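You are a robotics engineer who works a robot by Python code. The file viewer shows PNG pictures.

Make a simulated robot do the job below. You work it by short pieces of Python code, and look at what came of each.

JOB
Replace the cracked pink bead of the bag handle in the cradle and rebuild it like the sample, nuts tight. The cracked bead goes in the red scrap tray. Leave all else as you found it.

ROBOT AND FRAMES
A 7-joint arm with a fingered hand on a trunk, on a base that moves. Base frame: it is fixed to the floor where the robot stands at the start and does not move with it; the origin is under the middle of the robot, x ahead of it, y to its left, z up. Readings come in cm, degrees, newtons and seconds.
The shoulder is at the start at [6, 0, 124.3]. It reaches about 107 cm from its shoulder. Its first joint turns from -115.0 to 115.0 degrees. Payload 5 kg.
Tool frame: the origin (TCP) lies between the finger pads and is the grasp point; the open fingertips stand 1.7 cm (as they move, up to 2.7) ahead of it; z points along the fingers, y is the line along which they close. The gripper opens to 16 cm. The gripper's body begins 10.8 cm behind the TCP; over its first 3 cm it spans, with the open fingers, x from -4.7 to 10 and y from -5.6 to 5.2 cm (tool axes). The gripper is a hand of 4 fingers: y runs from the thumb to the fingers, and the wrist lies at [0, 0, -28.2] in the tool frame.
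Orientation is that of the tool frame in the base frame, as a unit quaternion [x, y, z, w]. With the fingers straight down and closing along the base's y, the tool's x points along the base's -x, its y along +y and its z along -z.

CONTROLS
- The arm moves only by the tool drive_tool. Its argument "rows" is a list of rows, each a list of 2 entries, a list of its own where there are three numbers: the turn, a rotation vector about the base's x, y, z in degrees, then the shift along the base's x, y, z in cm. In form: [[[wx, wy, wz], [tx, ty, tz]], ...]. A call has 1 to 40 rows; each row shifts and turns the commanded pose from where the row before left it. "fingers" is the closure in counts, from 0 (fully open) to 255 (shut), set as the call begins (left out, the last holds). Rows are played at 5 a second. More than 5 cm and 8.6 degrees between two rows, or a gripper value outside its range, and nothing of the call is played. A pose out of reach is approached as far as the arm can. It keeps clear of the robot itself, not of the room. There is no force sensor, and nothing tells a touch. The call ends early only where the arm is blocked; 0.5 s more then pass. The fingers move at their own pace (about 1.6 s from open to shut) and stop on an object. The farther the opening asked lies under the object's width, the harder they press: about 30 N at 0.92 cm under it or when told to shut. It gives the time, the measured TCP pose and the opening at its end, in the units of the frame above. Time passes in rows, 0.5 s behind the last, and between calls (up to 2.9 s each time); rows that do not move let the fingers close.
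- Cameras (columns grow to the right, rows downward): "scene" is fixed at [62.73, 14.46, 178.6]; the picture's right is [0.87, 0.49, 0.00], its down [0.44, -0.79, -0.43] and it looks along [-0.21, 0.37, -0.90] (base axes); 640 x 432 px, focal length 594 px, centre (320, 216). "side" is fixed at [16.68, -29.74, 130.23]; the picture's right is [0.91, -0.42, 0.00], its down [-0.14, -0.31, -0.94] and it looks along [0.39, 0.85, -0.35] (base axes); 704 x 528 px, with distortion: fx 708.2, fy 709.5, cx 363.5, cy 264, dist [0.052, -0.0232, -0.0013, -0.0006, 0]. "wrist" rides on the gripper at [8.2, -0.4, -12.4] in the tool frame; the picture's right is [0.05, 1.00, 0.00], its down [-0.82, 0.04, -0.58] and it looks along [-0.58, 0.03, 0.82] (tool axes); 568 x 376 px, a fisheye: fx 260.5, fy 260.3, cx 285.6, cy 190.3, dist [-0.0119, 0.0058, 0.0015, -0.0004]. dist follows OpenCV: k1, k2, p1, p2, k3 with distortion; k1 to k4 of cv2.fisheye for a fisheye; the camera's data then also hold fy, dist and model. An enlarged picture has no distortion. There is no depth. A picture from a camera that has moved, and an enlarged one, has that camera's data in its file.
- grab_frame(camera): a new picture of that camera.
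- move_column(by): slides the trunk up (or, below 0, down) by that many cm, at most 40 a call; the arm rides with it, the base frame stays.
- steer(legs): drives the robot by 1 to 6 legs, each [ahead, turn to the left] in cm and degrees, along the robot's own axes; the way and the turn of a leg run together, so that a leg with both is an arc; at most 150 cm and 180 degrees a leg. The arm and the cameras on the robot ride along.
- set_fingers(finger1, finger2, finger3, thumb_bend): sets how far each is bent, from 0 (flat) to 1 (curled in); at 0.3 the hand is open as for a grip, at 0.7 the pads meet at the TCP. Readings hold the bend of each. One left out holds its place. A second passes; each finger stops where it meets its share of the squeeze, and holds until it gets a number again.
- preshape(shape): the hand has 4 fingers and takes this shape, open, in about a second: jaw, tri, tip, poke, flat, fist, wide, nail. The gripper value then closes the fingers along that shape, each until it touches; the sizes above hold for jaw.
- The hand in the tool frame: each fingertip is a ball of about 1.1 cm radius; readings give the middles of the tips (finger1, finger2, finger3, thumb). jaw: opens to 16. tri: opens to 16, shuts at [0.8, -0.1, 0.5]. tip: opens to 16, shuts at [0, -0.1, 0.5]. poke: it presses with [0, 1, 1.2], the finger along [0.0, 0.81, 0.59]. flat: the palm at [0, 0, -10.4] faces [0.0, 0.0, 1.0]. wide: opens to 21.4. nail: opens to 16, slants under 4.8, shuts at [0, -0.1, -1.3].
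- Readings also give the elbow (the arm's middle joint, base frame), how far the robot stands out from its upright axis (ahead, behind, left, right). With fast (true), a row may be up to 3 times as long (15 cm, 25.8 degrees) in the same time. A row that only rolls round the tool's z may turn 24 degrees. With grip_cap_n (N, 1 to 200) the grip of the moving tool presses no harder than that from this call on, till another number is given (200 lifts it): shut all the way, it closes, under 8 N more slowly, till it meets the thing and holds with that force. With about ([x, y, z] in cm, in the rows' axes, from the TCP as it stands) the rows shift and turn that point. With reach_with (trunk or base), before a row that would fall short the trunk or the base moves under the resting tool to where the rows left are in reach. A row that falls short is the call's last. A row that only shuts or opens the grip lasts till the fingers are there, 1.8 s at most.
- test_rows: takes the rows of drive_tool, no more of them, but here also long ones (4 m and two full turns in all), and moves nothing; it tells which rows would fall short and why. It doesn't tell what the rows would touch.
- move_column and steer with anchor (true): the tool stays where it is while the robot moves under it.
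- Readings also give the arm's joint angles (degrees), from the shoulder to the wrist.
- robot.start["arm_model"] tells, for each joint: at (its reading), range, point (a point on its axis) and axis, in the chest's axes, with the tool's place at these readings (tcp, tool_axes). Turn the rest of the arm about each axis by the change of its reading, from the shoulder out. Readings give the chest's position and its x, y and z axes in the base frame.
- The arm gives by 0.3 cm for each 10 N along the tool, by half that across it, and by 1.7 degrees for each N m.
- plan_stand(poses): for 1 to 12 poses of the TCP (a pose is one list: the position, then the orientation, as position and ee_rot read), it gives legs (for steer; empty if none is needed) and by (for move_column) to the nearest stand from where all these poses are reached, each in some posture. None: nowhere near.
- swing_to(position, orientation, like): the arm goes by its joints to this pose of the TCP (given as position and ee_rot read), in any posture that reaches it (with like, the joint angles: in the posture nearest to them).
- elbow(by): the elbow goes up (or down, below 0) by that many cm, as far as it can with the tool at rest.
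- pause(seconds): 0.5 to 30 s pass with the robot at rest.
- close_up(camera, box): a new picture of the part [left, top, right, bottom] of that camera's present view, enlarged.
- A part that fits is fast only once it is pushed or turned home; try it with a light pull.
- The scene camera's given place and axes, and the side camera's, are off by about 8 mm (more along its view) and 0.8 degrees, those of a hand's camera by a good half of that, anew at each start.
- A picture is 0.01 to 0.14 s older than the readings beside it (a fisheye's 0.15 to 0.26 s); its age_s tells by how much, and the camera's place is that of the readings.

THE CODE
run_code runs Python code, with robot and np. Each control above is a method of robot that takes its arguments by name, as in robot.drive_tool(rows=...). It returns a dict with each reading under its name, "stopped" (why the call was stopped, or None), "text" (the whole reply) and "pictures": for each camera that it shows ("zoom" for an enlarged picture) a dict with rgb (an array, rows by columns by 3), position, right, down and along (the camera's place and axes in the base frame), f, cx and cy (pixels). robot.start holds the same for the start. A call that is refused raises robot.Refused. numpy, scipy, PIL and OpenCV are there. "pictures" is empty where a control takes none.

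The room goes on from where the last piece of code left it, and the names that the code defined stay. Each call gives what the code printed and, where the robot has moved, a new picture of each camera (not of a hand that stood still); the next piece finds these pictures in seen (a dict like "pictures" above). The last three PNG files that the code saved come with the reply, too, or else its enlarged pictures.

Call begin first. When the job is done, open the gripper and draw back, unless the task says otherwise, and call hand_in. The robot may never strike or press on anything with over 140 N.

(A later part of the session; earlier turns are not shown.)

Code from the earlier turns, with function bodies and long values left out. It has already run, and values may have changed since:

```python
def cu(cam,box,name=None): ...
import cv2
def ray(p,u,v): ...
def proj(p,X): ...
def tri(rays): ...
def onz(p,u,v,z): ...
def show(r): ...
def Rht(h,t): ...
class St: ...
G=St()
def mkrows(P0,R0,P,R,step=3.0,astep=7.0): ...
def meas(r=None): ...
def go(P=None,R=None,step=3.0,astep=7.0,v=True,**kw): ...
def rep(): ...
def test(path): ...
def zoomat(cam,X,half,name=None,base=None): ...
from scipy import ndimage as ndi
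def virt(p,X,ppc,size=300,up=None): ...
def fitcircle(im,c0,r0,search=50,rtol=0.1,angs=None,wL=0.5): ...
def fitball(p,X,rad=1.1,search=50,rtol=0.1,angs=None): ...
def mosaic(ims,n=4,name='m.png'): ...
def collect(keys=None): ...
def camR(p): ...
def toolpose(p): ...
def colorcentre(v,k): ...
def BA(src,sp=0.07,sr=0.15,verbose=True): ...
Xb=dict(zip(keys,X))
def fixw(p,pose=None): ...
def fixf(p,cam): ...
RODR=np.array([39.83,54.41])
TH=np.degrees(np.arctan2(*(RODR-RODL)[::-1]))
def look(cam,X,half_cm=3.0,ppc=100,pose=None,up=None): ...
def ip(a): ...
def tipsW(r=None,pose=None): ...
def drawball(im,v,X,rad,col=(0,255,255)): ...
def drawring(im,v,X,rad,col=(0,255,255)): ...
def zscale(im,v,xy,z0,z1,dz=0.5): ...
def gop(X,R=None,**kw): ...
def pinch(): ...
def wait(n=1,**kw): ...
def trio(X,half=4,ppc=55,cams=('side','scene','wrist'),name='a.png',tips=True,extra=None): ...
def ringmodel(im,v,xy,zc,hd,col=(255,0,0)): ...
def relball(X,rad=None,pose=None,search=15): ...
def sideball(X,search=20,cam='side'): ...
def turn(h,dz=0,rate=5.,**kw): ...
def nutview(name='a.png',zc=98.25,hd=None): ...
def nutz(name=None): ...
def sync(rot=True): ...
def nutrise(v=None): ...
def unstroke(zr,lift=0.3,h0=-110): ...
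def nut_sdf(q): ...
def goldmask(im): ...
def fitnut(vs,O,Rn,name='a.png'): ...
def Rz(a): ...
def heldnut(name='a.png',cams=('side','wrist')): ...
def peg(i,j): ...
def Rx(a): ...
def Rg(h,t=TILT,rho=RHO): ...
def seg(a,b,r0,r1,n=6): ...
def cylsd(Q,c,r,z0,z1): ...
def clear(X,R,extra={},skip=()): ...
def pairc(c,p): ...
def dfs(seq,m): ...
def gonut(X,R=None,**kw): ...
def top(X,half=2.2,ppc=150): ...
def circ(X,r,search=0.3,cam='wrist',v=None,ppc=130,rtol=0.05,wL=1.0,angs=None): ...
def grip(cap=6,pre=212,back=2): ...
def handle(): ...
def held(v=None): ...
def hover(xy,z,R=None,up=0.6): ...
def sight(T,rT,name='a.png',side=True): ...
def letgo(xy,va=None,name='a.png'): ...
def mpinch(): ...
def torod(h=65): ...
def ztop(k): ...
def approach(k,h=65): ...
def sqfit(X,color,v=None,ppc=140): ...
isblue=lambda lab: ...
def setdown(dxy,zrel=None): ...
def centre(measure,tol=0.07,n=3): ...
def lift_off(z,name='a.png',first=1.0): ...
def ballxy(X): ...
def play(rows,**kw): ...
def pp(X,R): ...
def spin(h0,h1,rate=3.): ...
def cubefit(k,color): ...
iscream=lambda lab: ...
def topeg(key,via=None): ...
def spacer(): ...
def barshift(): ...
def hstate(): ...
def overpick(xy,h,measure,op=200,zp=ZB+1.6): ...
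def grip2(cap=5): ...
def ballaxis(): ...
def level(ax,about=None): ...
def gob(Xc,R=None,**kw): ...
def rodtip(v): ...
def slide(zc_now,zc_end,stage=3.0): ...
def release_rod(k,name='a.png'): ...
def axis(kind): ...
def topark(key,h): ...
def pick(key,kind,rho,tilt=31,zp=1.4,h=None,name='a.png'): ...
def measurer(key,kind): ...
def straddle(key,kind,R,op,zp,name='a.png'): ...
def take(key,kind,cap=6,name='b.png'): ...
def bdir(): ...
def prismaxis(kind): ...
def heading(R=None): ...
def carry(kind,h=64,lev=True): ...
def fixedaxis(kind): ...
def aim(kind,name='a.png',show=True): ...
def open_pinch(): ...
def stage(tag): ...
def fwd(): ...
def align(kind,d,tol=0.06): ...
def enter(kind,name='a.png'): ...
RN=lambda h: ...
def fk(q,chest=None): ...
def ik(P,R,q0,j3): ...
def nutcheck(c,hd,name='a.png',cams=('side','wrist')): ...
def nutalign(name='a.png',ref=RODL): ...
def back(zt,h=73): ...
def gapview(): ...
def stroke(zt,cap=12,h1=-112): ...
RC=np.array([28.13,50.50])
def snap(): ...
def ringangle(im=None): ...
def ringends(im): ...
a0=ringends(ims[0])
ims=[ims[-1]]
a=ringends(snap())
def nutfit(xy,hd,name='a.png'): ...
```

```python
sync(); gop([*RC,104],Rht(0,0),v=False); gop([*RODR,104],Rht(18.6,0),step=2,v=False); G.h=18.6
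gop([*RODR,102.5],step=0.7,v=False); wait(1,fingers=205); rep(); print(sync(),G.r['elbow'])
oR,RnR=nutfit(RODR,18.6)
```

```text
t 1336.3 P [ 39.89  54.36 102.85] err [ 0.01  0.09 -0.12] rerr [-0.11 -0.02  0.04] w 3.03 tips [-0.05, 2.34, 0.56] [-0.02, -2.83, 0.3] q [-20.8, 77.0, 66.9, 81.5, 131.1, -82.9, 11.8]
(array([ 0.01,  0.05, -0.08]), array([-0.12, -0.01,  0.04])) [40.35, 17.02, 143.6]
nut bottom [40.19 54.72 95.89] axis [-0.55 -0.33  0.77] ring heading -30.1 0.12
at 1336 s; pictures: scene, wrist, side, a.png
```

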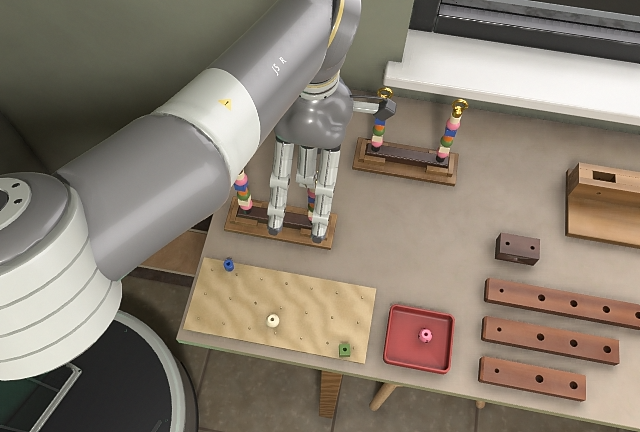

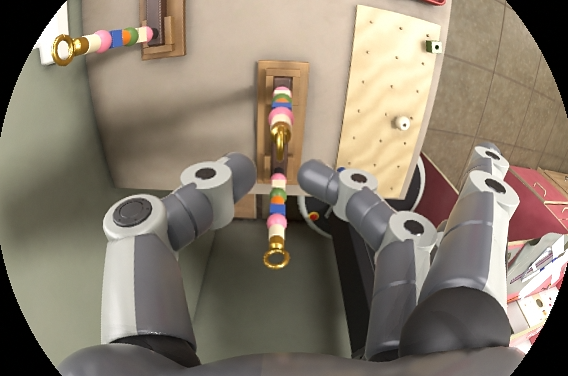

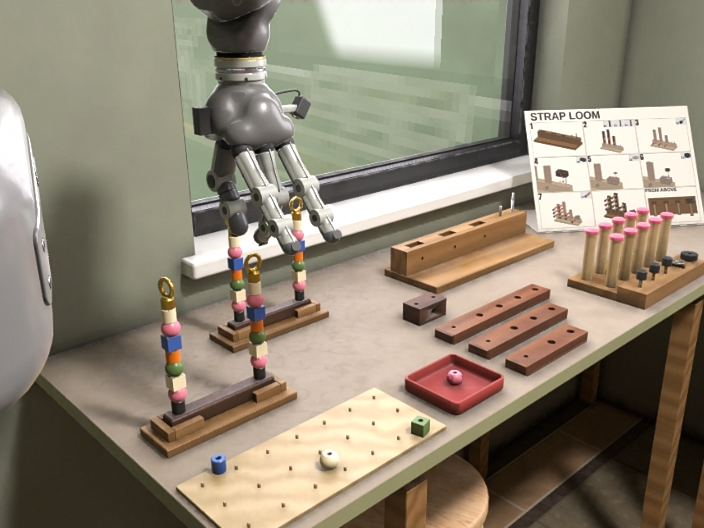

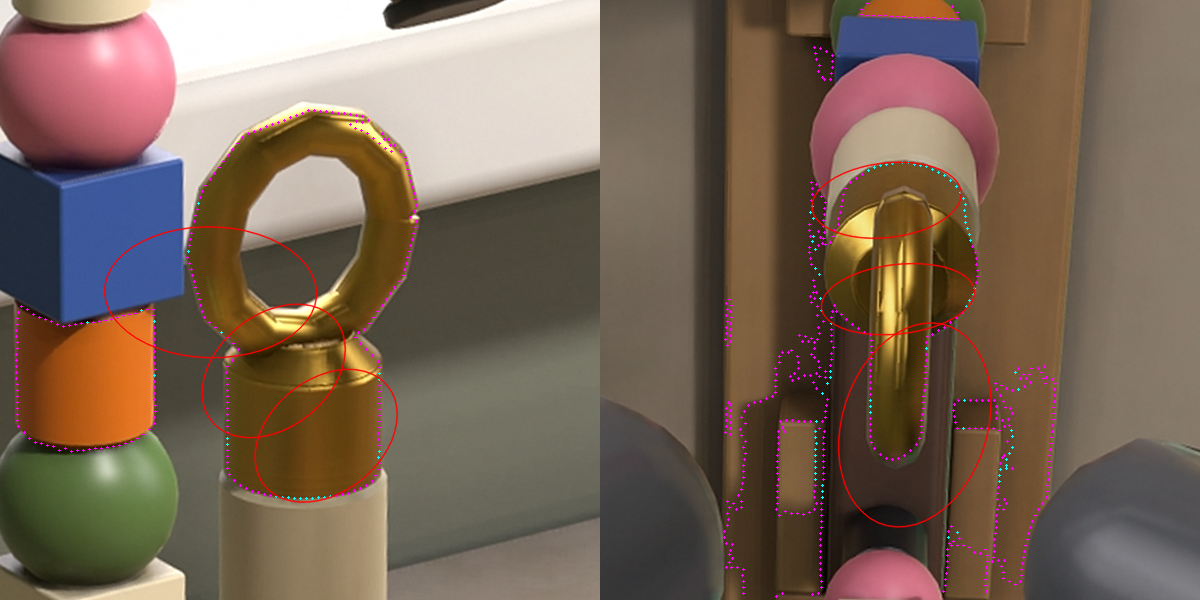

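```python
RR=np.array([39.86,54.41])
gop([*RR,99.5],step=0.6,v=False); gop([*RR,98.23],step=0.3,v=False); wait(1,fingers=220); rep()
nutcheck(np.r_[RR,98.25],18.6)
```

```text
t 1340.2 P [39.92 54.35 98.72] err [0.01 0.08 0.02] rerr [-0.11 -0.02  0.04] w 1.98 tips [-0.02, 1.79, 0.58] [0.1, -2.08, 0.33] q [-21.7, 80.3, 64.6, 80.2, 127.5, -79.5, 10.7]
at 1340 s; pictures: scene, wrist, side, a.png
```

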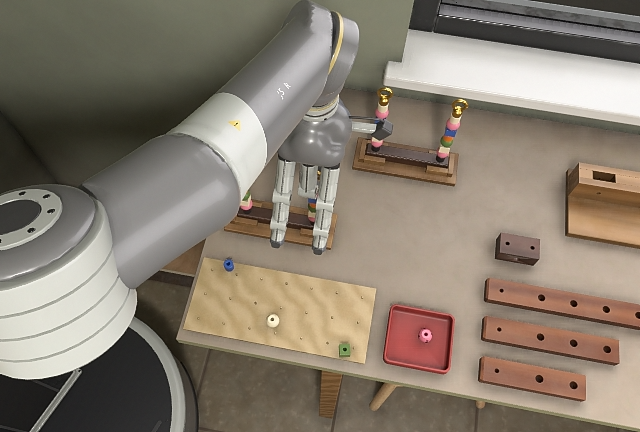

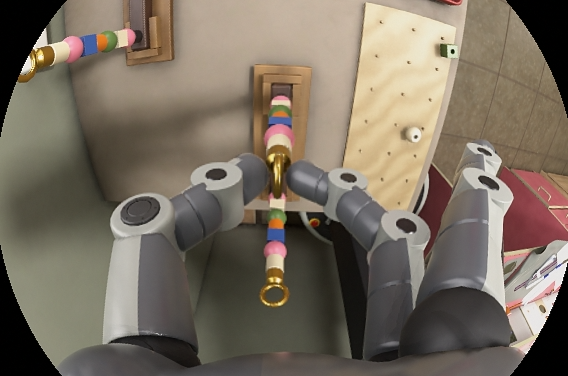

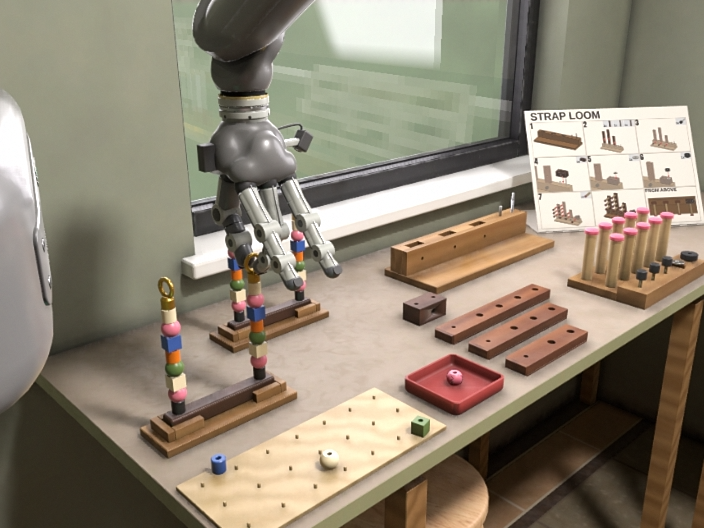

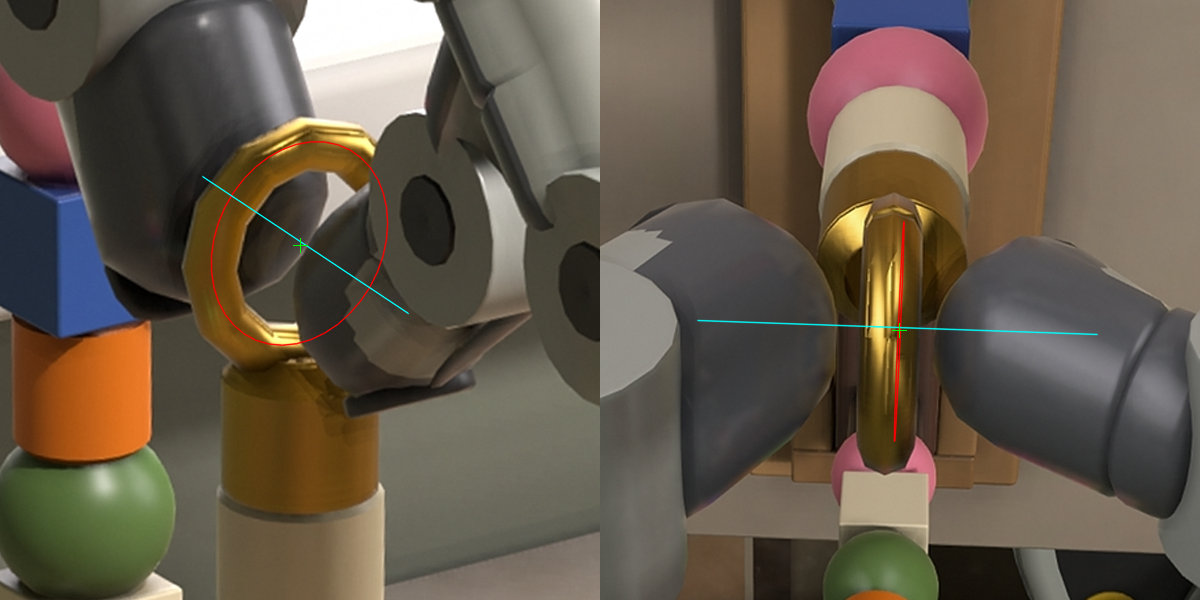

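```python
def snapR(): return top(pinch()-[0,0,0.8],2.6,70)['rgb']
wait(1,fingers=228); wait(3,fingers=255,grip_cap_n=20); ims=[snapR()]; a0=ringends(ims[-1]); print(a0)
for h1 in (12.6,6.6,0.6,-5.4):
    turn(h1,rate=2.5); wait(1); ims.append(snapR()); a=ringends(ims[-1]); print('ring angle',a,'ring heading',round(G.h+(a-a0)/0.84,1))
    if a-a0>12: break
mosaic(ims,len(ims),'b.png')
```

```text
-2.1
t 1343.9 P [39.83 54.33 98.67] err [-0.06  0.07 -0.03] rerr [-0.56 -0.18 -0.2 ] w 0.01 tips [-0.02, 0.96, 0.72] [0.0, -1.06, 0.47] q [-22.3, 79.7, 63.7, 79.9, 128.4, -79.4, 16.6]
ring angle 2.5 ring heading 18.1
t 1345.3 P [39.89 54.31 98.55] err [ 0.01  0.05 -0.15] rerr [-0.66 -0.5   0.05] w 0.01 tips [-0.02, 0.96, 0.72] [0.0, -1.06, 0.47] q [-22.8, 78.7, 62.4, 80.3, 128.9, -78.1, 22.1]
ring angle 7.1 ring heading 17.6
t 1346.5 P [39.84 54.36 98.57] err [-0.02  0.1  -0.13] rerr [-0.8  -0.35  0.09] w 0.01 tips [-0.02, 0.96, 0.72] [0.0, -1.06, 0.47] q [-23.4, 77.9, 61.3, 79.9, 130.2, -77.4, 27.2]
ring angle 11.1 ring heading 16.3
at 1347 s; pictures: scene, wrist, side, b.png
```

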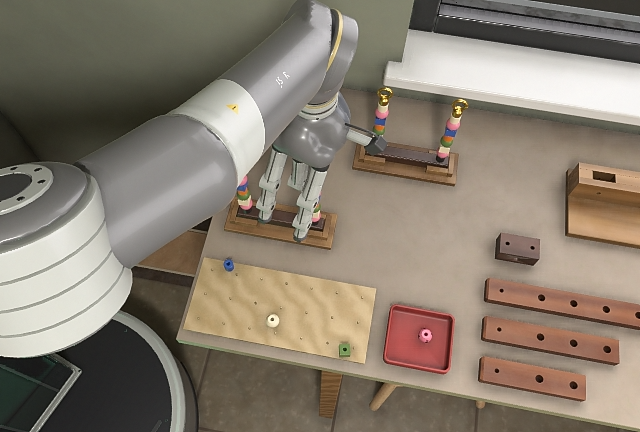

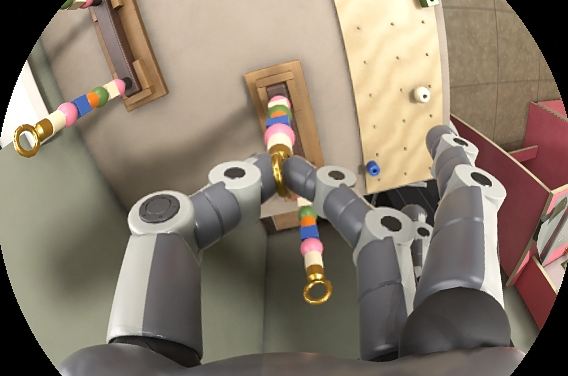

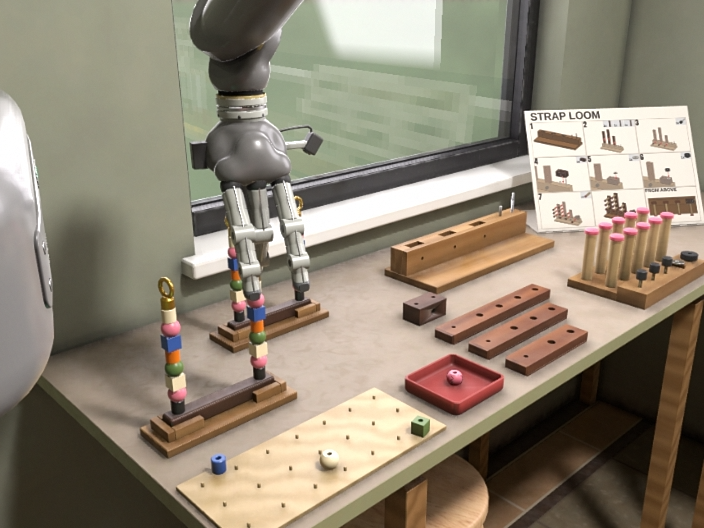

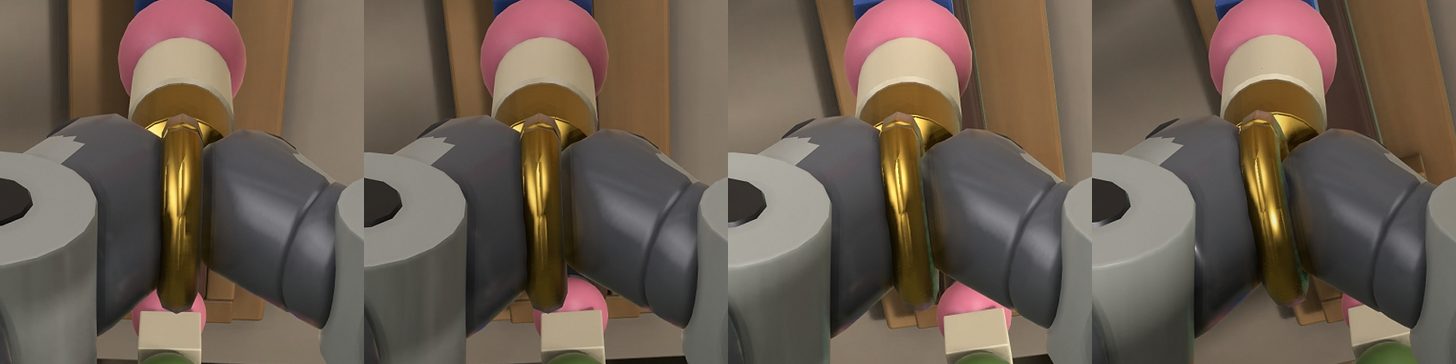

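```python
ims=[ims[-1]]
for h1 in (-5,-10):
    turn(h1,rate=2.5); wait(2); ims.append(snapR()); a=ringends(ims[-1]); print('ring angle',a,'ring heading',round(G.h+(a-a0)/0.84,1),G.r['fingertips'][1],G.r['fingertips'][3])
    if a>16: break
mosaic(ims,len(ims),'b.png')
```

```text
t 1347.7 P [39.85 54.31 98.57] err [ 0.    0.05 -0.13] rerr [-0.7  -0.31  0.3 ] w 0.01 tips [-0.02, 0.96, 0.72] [0.0, -1.06, 0.47] q [-23.2, 78.1, 61.3, 80.1, 129.9, -77.3, 32.7]
ring angle 14.1 ring heading 14.3 [-0.02, 0.96, 0.72] [0.0, -1.06, 0.47]
t 1349.1 P [39.83 54.18 98.64] err [-0.   -0.08 -0.06] rerr [-0.59 -0.18  0.36] w 0.01 tips [-0.02, 0.96, 0.72] [0.0, -1.06, 0.47] q [-23.5, 77.3, 60.4, 80.3, 130.7, -76.2, 37.0]
ring angle 16.1 ring heading 11.7 [-0.02, 0.96, 0.72] [0.0, -1.06, 0.47]
at 1350 s; pictures: scene, wrist, side, b.png
```

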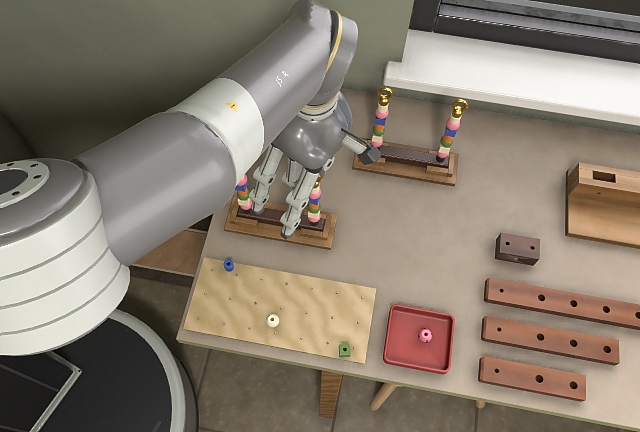

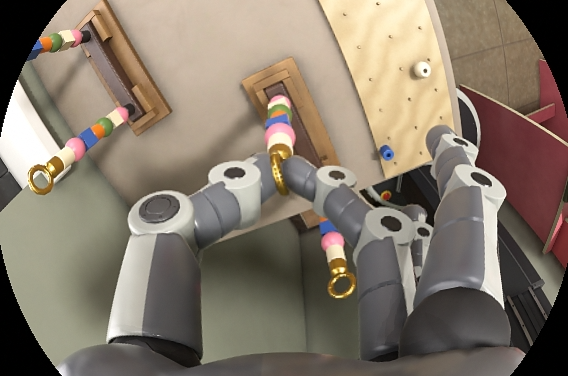

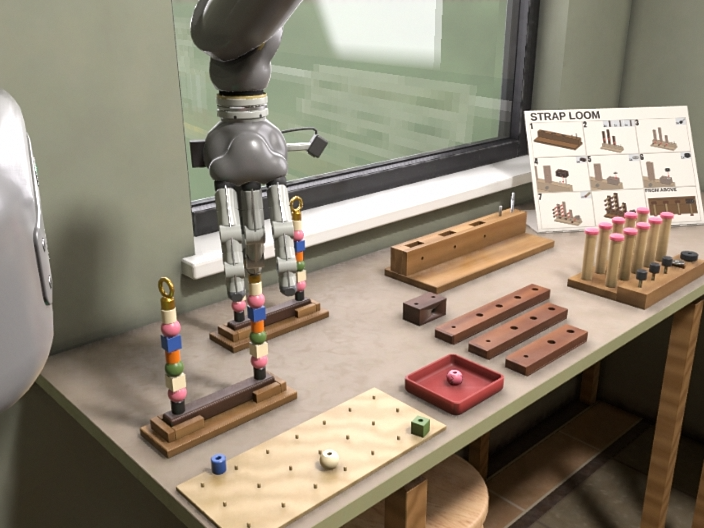

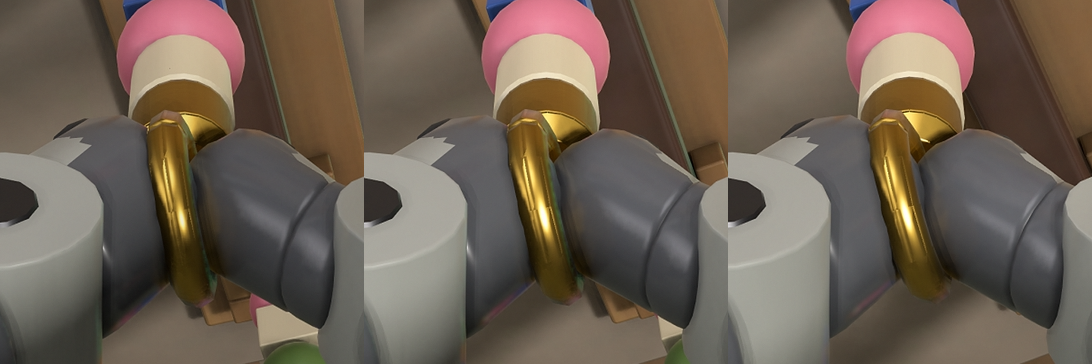

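```python
turn(8,rate=4); wait(1); a=ringends(snapR()); print('right ring heading',round(G.h+(a-a0)/0.84,1))
wait(2,fingers=195); gop([*RR,104],step=1.0,v=False)
sync(); gop([*RC,104],Rht(-20,0),step=2,astep=6,v=False); G.h=-20; turn(-62,rate=7)
gop([*RC,99.5],step=0.7,v=False); sync(); gop([*RC,98.22],step=0.3,v=False); wait(1,fingers=220); rep()
nutcheck(np.r_[RC,98.24],-62)
```

```text
t 1350.8 P [39.85 54.2  98.61] err [-0.03 -0.06 -0.09] rerr [-0.57 -0.04 -0.32] w 0.01 tips [0.0, 0.78, 0.76] [0.01, -0.97, 0.4] q [-22.5, 79.2, 63.0, 80.0, 129.0, -78.7, 20.8]
right ring heading 12.6
t 1358.0 P [ 28.04  50.33 104.42] err [ 0.04 -0.1  -0.05] rerr [-0.16 -0.04 -0.1 ] w 3.79 tips [-0.03, 2.87, 0.61] [-0.05, -3.13, 0.28] q [-28.0, 57.3, 52.4, 102.2, 138.4, -60.9, 96.1]
t 1362.3 P [28.11 50.73 98.62] err [ 0.11  0.3  -0.07] rerr [-0.16 -0.04 -0.1 ] w 1.96 tips [0.0, 1.77, 0.54] [-0.04, -2.11, 0.31] q [-31.1, 62.7, 47.8, 100.1, 132.7, -56.3, 96.8]
at 1362 s; pictures: scene, wrist, side, a.png
```

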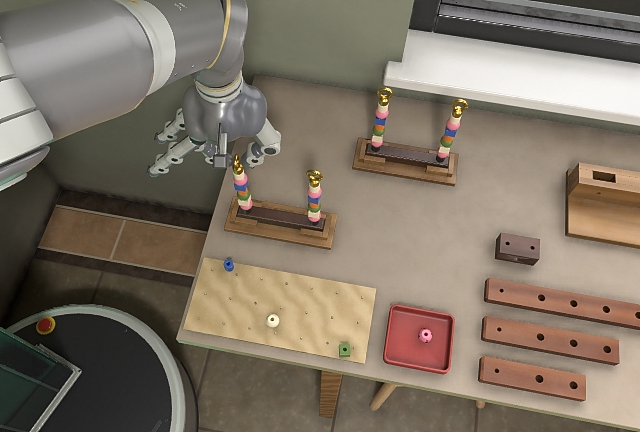

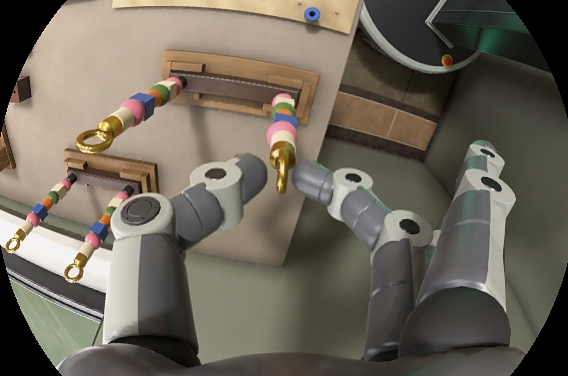

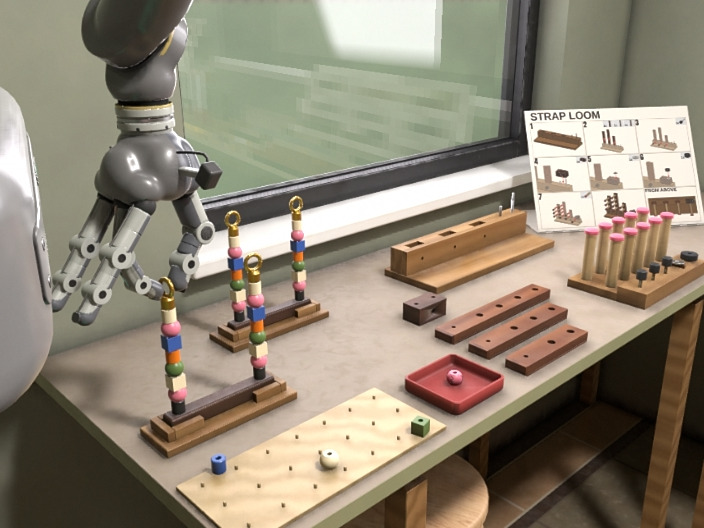

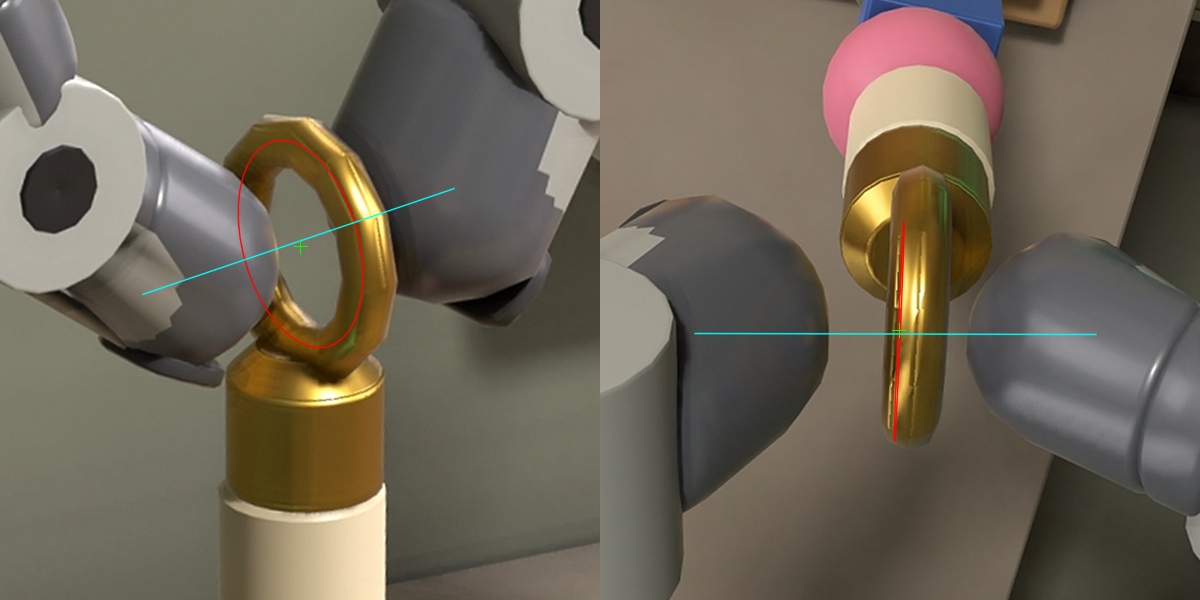

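```python
go(G.P+0.13*bdir()+0.2*fwd(),step=0.1,v=False); wait(1); nutcheck(np.r_[pinch()[:2],98.24],-62)
wait(1,fingers=228); wait(3,fingers=255,grip_cap_n=20); ims=[snapR()]; a0=ringends(ims[-1]); print(a0)
for h1 in (-70,-77,-83,-88,-93,-98):
    turn(h1,rate=2.5); wait(2); ims.append(snapR()); a=ringends(ims[-1]); print('ring angle',a,'ring heading',round(G.h+(a+2.1)/0.84,1),hstate())
    if a>16: break
mosaic(ims,4,'b.png')
```

```text
-3.4
t 1367.6 P [27.93 50.35 98.58] err [-0.04  0.14 -0.11] rerr [-0.54  0.23  0.2 ] w 0.01 tips [-0.02, 0.83, 0.68] [-0.07, -1.1, 0.36] q [-31.9, 61.7, 46.1, 100.4, 134.5, -54.9, 102.8]
ring angle 1.6 ring heading -65.6 (array([0.04, 0.02, 0.57]), array([0.05, 0.01, 0.98]))
t 1369.5 P [27.95 50.45 98.67] err [-0.01  0.22 -0.02] rerr [-0.59  0.18  0.07] w 0.01 tips [0.01, 0.87, 0.62] [-0.07, -1.1, 0.36] q [-32.4, 61.5, 45.5, 100.1, 135.1, -54.5, 109.4]
ring angle 5.9 ring heading -67.5 (array([ 0.07, -0.03,  0.6 ]), array([0.05, 0.03, 0.98]))
t 1371.0 P [27.97 50.49 98.67] err [ 0.01  0.25 -0.02] rerr [-0.26  0.23  0.29] w 0.01 tips [0.02, 0.91, 0.61] [-0.07, -1.1, 0.36] q [-33.3, 60.6, 44.1, 100.2, 136.0, -53.1, 114.1]
ring angle 10.4 ring heading -68.1 (array([ 0.07, -0.03,  0.6 ]), array([0.05, 0.03, 0.98]))
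t 1372.4 P [27.91 50.42 98.66] err [-0.05  0.16 -0.03] rerr [-0.33  0.48  0.27] w 0.01 tips [-0.03, 0.82, 0.62] [-0.07, -1.1, 0.36] q [-33.9, 60.1, 43.1, 100.2, 137.2, -52.2, 117.9]
ring angle 12.0 ring heading -71.2 (array([0.05, 0.01, 0.59]), array([0.04, 0.03, 0.98]))
t 1373.6 P [27.86 50.48 98.62] err [-0.1   0.21 -0.07] rerr [-0.07  0.41  0.41] w 0.01 tips [-0.03, 0.82, 0.62] [-0.07, -1.1, 0.36] q [-34.8, 59.3, 41.8, 100.4, 137.8, -50.8, 122.0]
ring angle 13.1 ring heading -74.9 (array([0.05, 0.02, 0.59]), array([0.04, 0.03, 0.98]))
t 1374.7 P [27.89 50.44 98.64] err [-0.07  0.16 -0.05] rerr [-0.13  0.5   0.46] w 0.01 tips [-0.03, 0.82, 0.62] [-0.07, -1.1, 0.36] q [-35.5, 58.8, 40.8, 100.3, 139.2, -50.4, 125.8]
ring angle 16.3 ring heading -76.1 (array([0.05, 0.02, 0.59]), array([0.04, 0.03, 0.98]))
at 1375 s; pictures: scene, wrist, side, a.png, b.png
```

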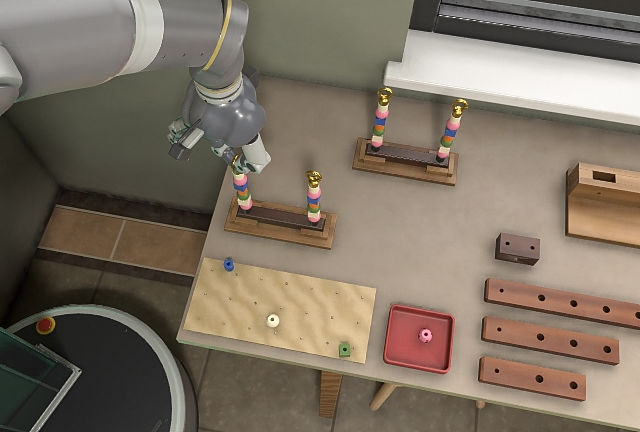

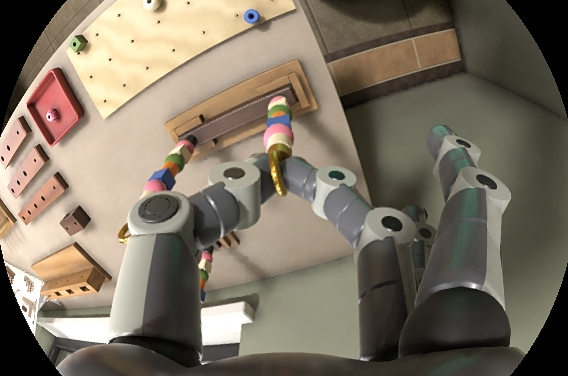

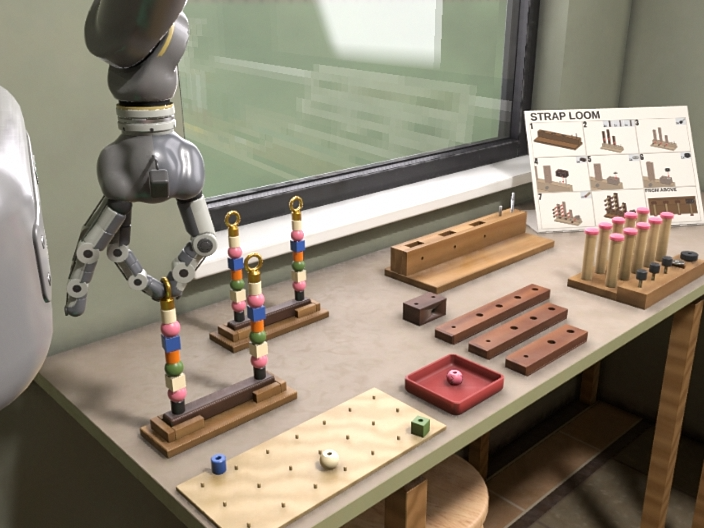

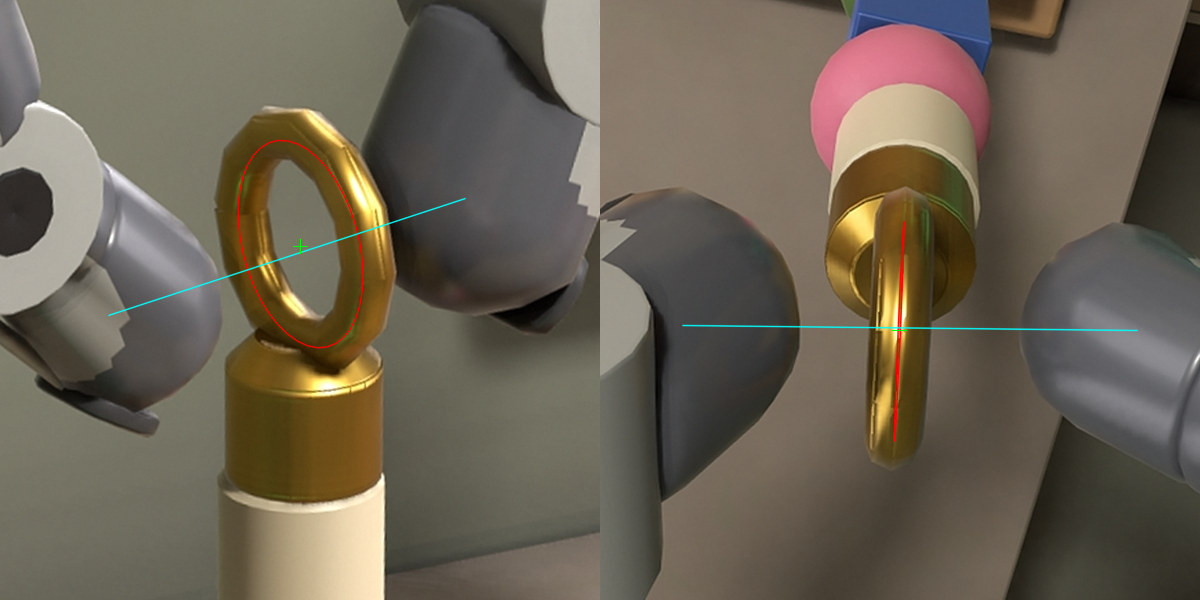

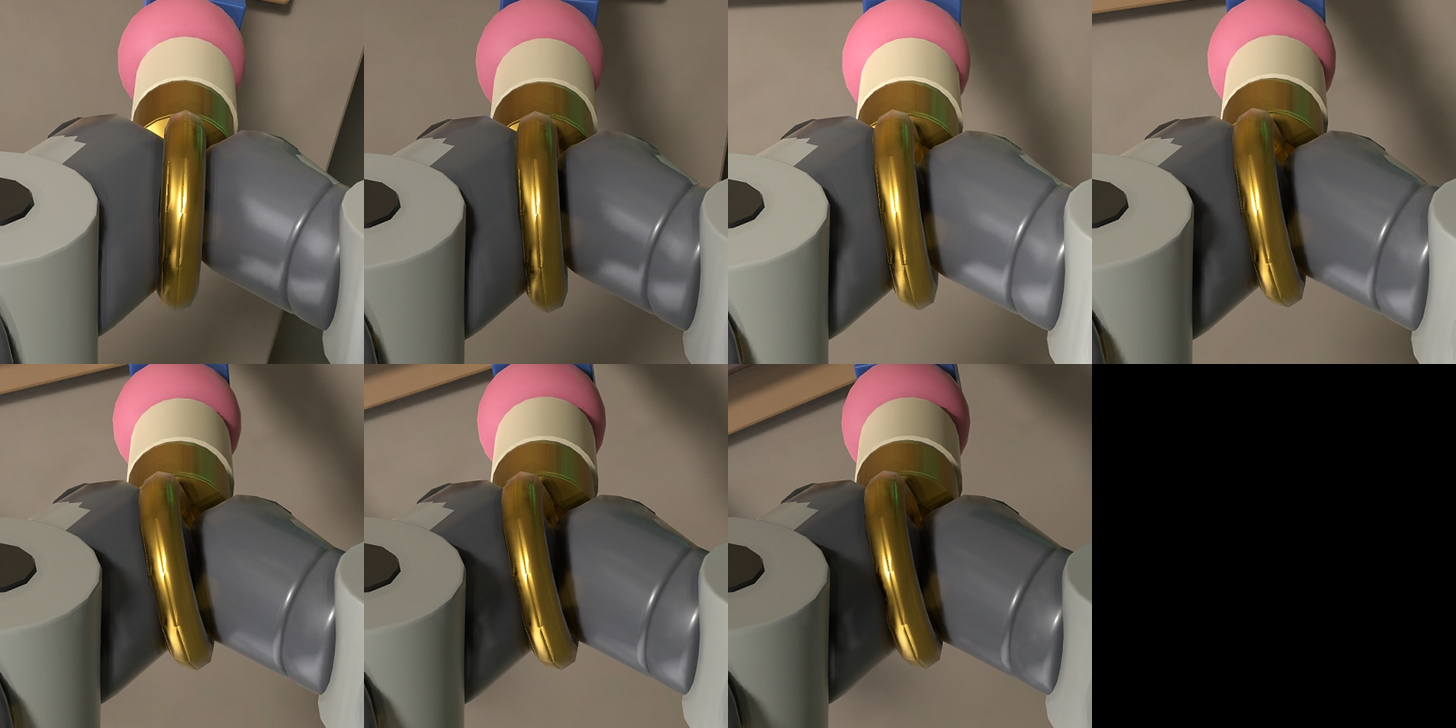

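```python
turn(-80,rate=4); wait(1); a=ringends(snapR()); print('left ring heading',round(G.h+(a+2.1)/0.84,1))
wait(2,fingers=190); gop([*pinch()[:2],104.5],step=1.0,v=False); sync()
turn(-20,rate=7)
gop([42,32,108],Rht(10,0),step=2.5,v=False); gop([48,8,112],Rht(20,0),step=2.5); 
wait(3,fingers=0,grip_cap_n=200); print(G.r['elbow'],G.r['gripper_width'],hstate())
print(Xb)
```

```text
t 1376.6 P [27.99 50.57 98.72] err [0.03 0.33 0.03] rerr [-0.12  0.4  -0.27] w 0.01 tips [-0.03, 0.82, 0.62] [-0.01, -1.1, 0.51] q [-33.1, 60.6, 44.3, 100.4, 136.1, -53.0, 111.6]
left ring heading -75.0
t 1383.4 P [ 28.13  50.39 104.94] err [0.05 0.07 0.06] rerr [-0.25 -0.07  0.3 ] w 3.83 tips [0.06, 3.07, 0.69] [0.05, -3.28, 0.54] q [-22.9, 63.6, 61.4, 101.8, 133.3, -70.1, 60.2]
t 1388.8 P [ 48.05   7.98 112.66] err [-0.    0.12  0.19] rerr [-0.07 -0.25  0.04] w 3.86 tips [0.06, 3.07, 0.69] [0.05, -3.28, 0.54] q [52.4, 64.1, 83.3, 125.3, 132.0, -83.2, -18.0]
[30.62, -25.29, 153.08] 15.84 (array([0.01, 0.  , 0.6 ]), array([ 0.07, -0.01,  0.98]))
{'sp_pink': array([47.3 , 36.69, 79.49]), 'sp_cream': array([42.46, 35.63, 79.5 ]), 'pinkL': array([28.13, 50.45, 92.99]), 'pinkR': array([39.83, 54.4 , 92.99]), 'greenL': array([28.11, 50.47, 87.69]), 'greenR': array([39.82, 54.42, 87.63]), 'lowR': array([39.84, 54.43, 84.05]), 's_pinkL': array([42.36, 73.7 , 93.03]), 'lowL': array([28.11, 50.47, 84.08])}
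at 1391 s; pictures: scene, wrist, side, 2501_zoom.png, 2509_zoom.png, 2510_zoom.png
```

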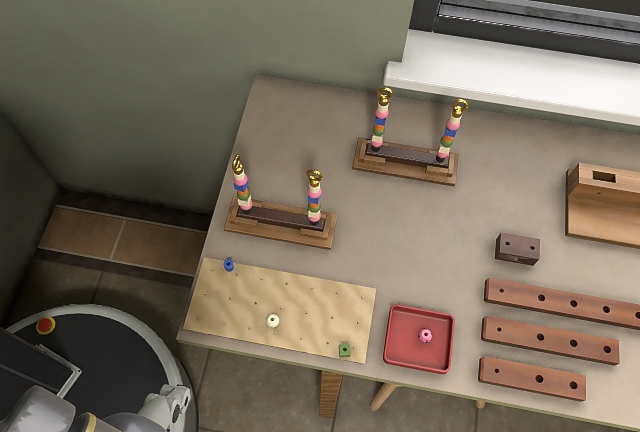

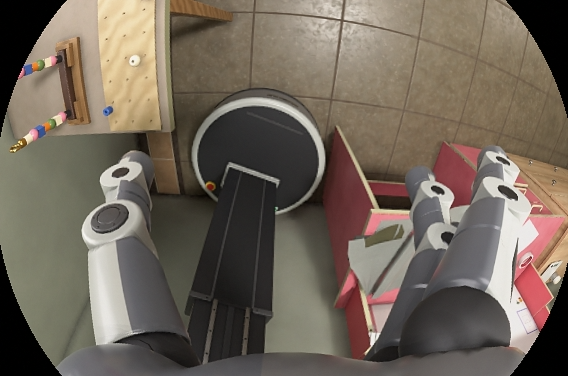

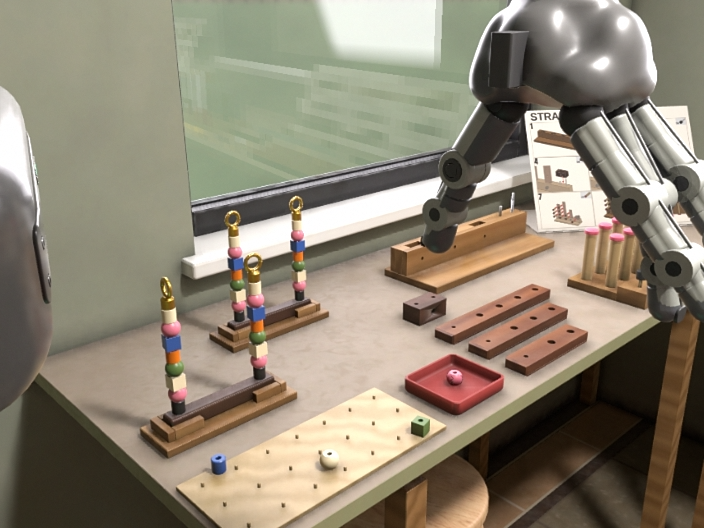

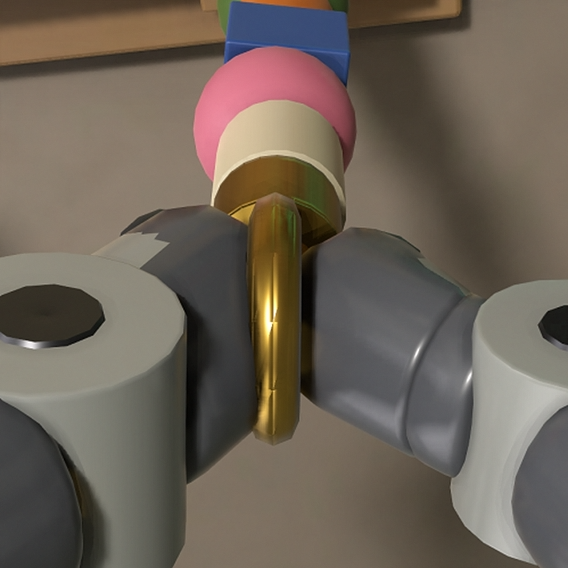

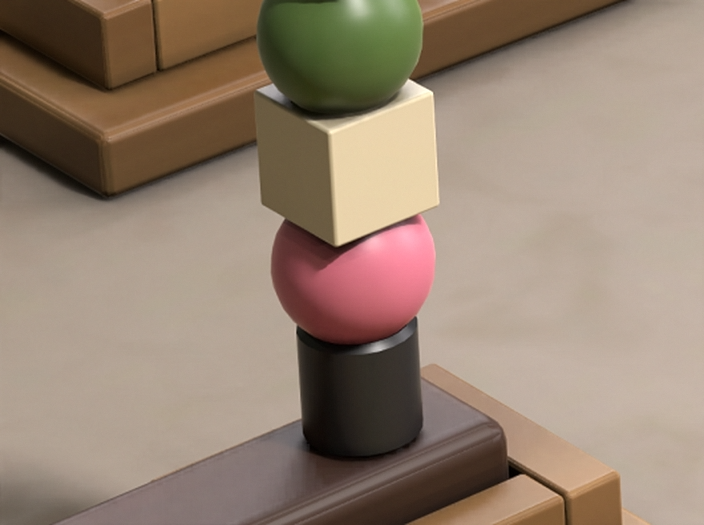

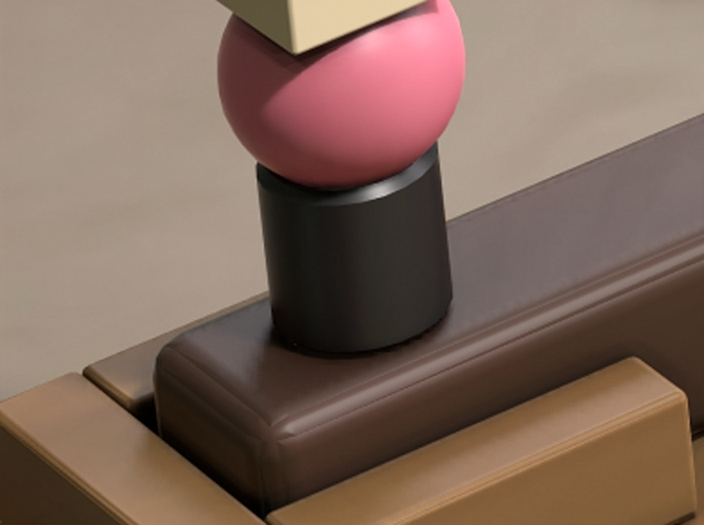

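```python
G.r=robot.pause(seconds=3)
e=np.array([np.cos(np.radians(TH)),np.sin(np.radians(TH))]); sL=Xb['s_pinkL'][:2]
posts=[RC,RODR,sL,sL+12.37*e]; ims=[]
for p in posts:
    col=[look('side',[*p,z],3.4,50)['rgb'][:,70:270] for z in (96.6,90.3,84.0)]
    ims.append(np.vstack([col[0][:315],col[1][25:315],col[2][25:]]))
mosaic(ims,4,'a.png')
now=robot.grab_frame(camera='scene')['pictures']['scene']['rgb']; st=robot.start['pictures']['scene']['rgb']
df=np.clip(np.abs(cv2.GaussianBlur(now,(0,0),0.8).astype(int)-cv2.GaussianBlur(st,(0,0),0.8).astype(int))*3,0,255).astype(np.uint8)
mosaic([st,now,df],3,'b.png')
mosaic([look('side',[65.4,45.2,79],7,40)['rgb'],look('scene',[65.4,45.2,79],7,40)['rgb']],2,'c.png')
```

```text
at 1394 s; pictures: scene, wrist, side, a.png, b.png, c.png
```

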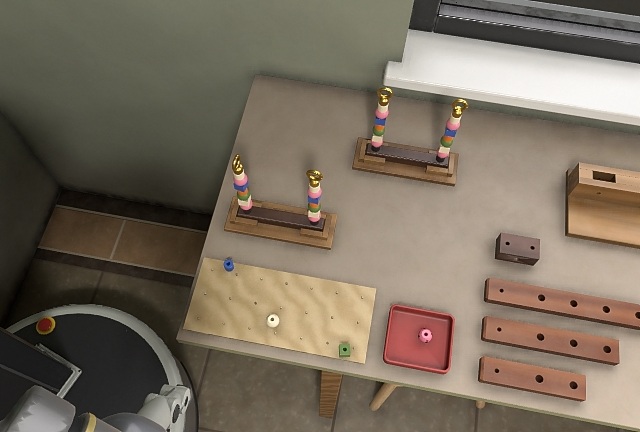

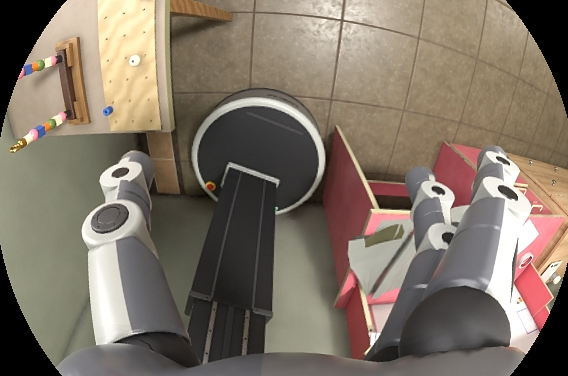

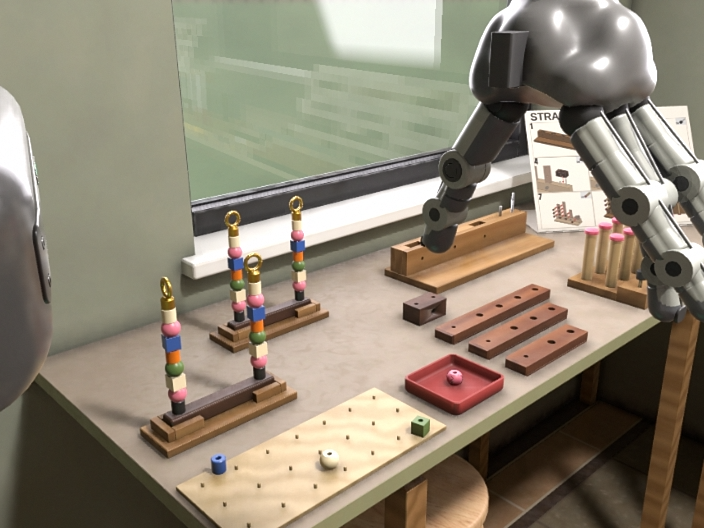

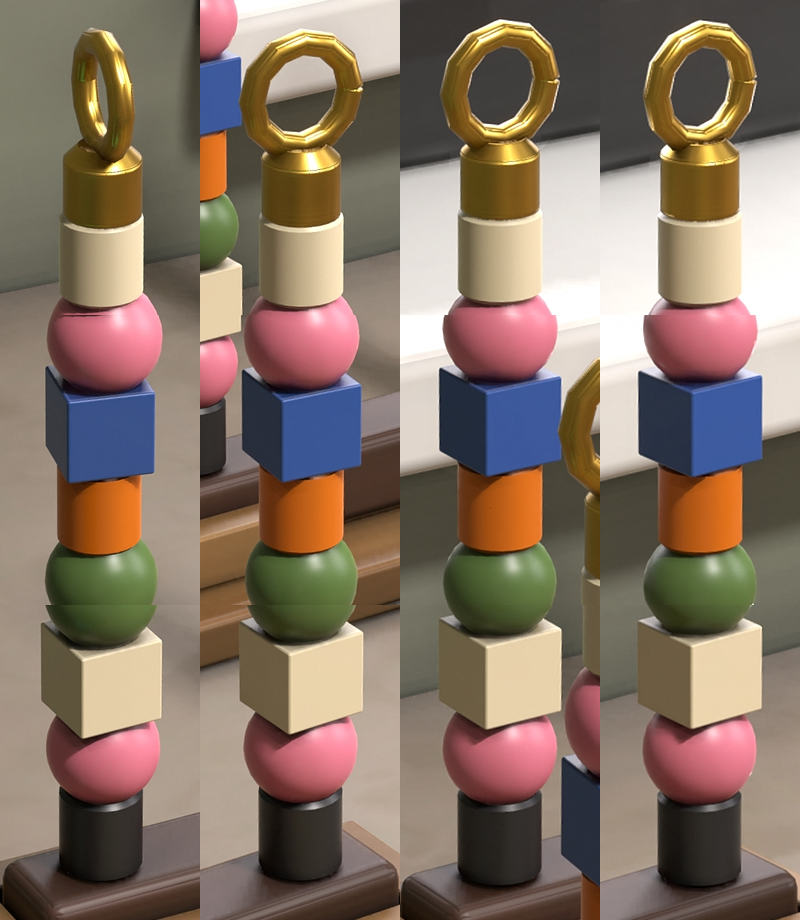

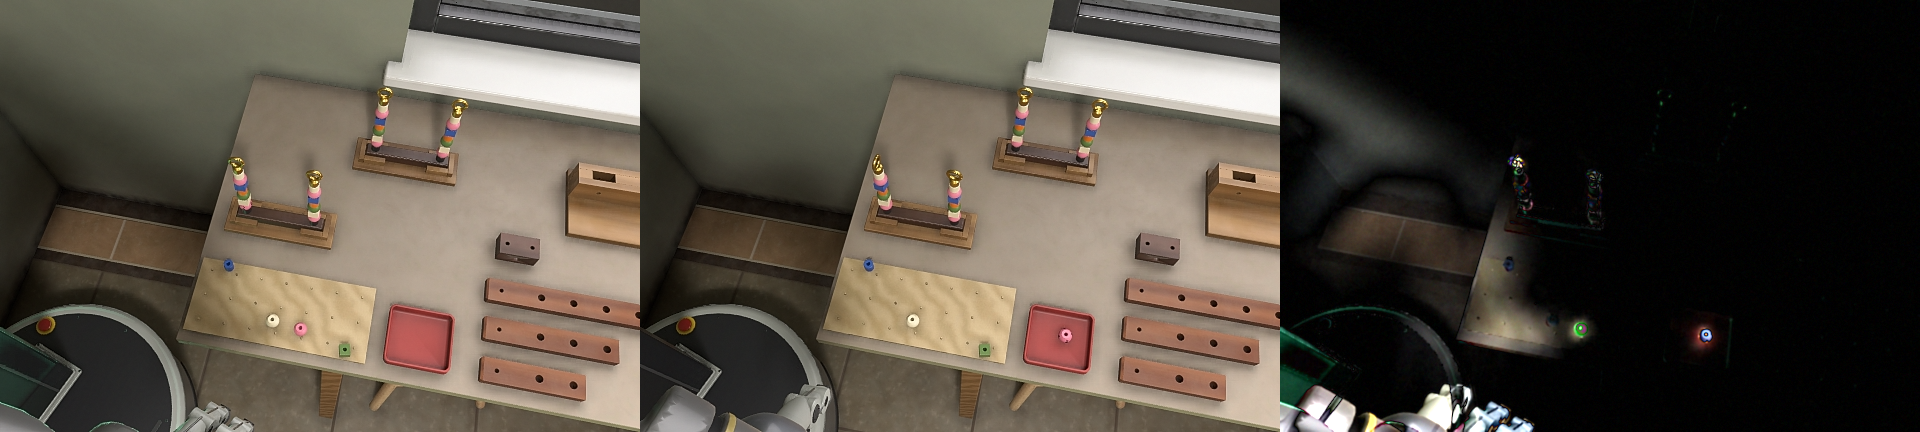

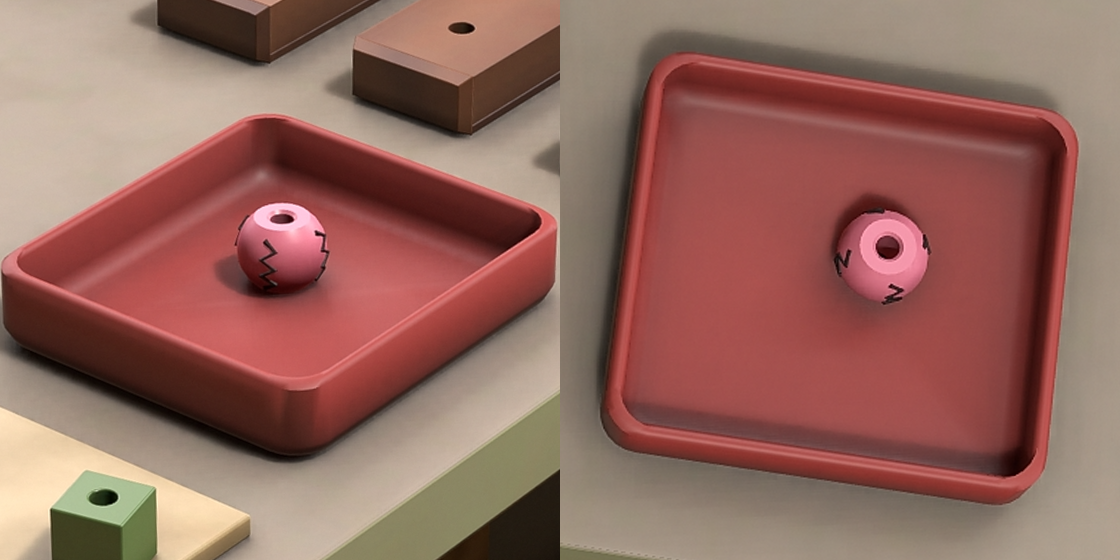

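```python
wait(3,fingers=200,grip_cap_n=20); sync()
G.r=robot.elbow(by=8); print(G.r['elbow'],G.r['joint angles']); sync()
path=[pp([42,32,108],Rht(10,0)),pp([*RC,104],Rht(-20,0)),pp([*RC,104],Rht(-75,0)),pp([*RC,98.2],Rht(-75,0))]
test(path)
gop([42,32,108],Rht(10,0),step=2.5,v=False); gop([*RC,104],Rht(-20,0),step=2,v=False); G.h=-20; turn(-75,rate=7)
gop([*RC,99.7],step=0.7,v=False); sync(); gop([*RC,98.22],step=0.3,v=False); wait(1); rep(); print(G.r['elbow'])
nutcheck(np.r_[RC,98.24],-75)
```

```text
[28.68, -20.76, 159.87] [49.6, 51.1, 75.3, 125.2, 136.3, -68.6, -28.6]
every row is in reach
fingertips at the last pose, as now bent (base frame): [[16.7, 44.3, 100.1], [25.3, 49.7, 98.0], [15.1, 50.1, 100.1], [30.9, 51.2, 98.2]]
t 1405.8 P [ 27.96  50.33 104.48] err [-0.03 -0.13  0.01] rerr [-0.07 -0.09 -0.3 ] w 3.37 tips [-0.05, 2.73, 0.63] [0.02, -2.99, 0.44] q [-35.7, 50.7, 40.5, 102.4, 148.2, -52.2, 99.1]
t 1409.2 P [28.02 50.38 98.72] err [ 0.03 -0.08  0.03] rerr [ 0.    0.   -0.14] w 3.37 tips [-0.05, 2.73, 0.63] [0.02, -2.99, 0.44] q [-38.6, 56.5, 36.3, 100.8, 142.5, -46.9, 100.0]
[30.98, 22.93, 154.95]
at 1409 s; pictures: scene, wrist, side, a.png
```

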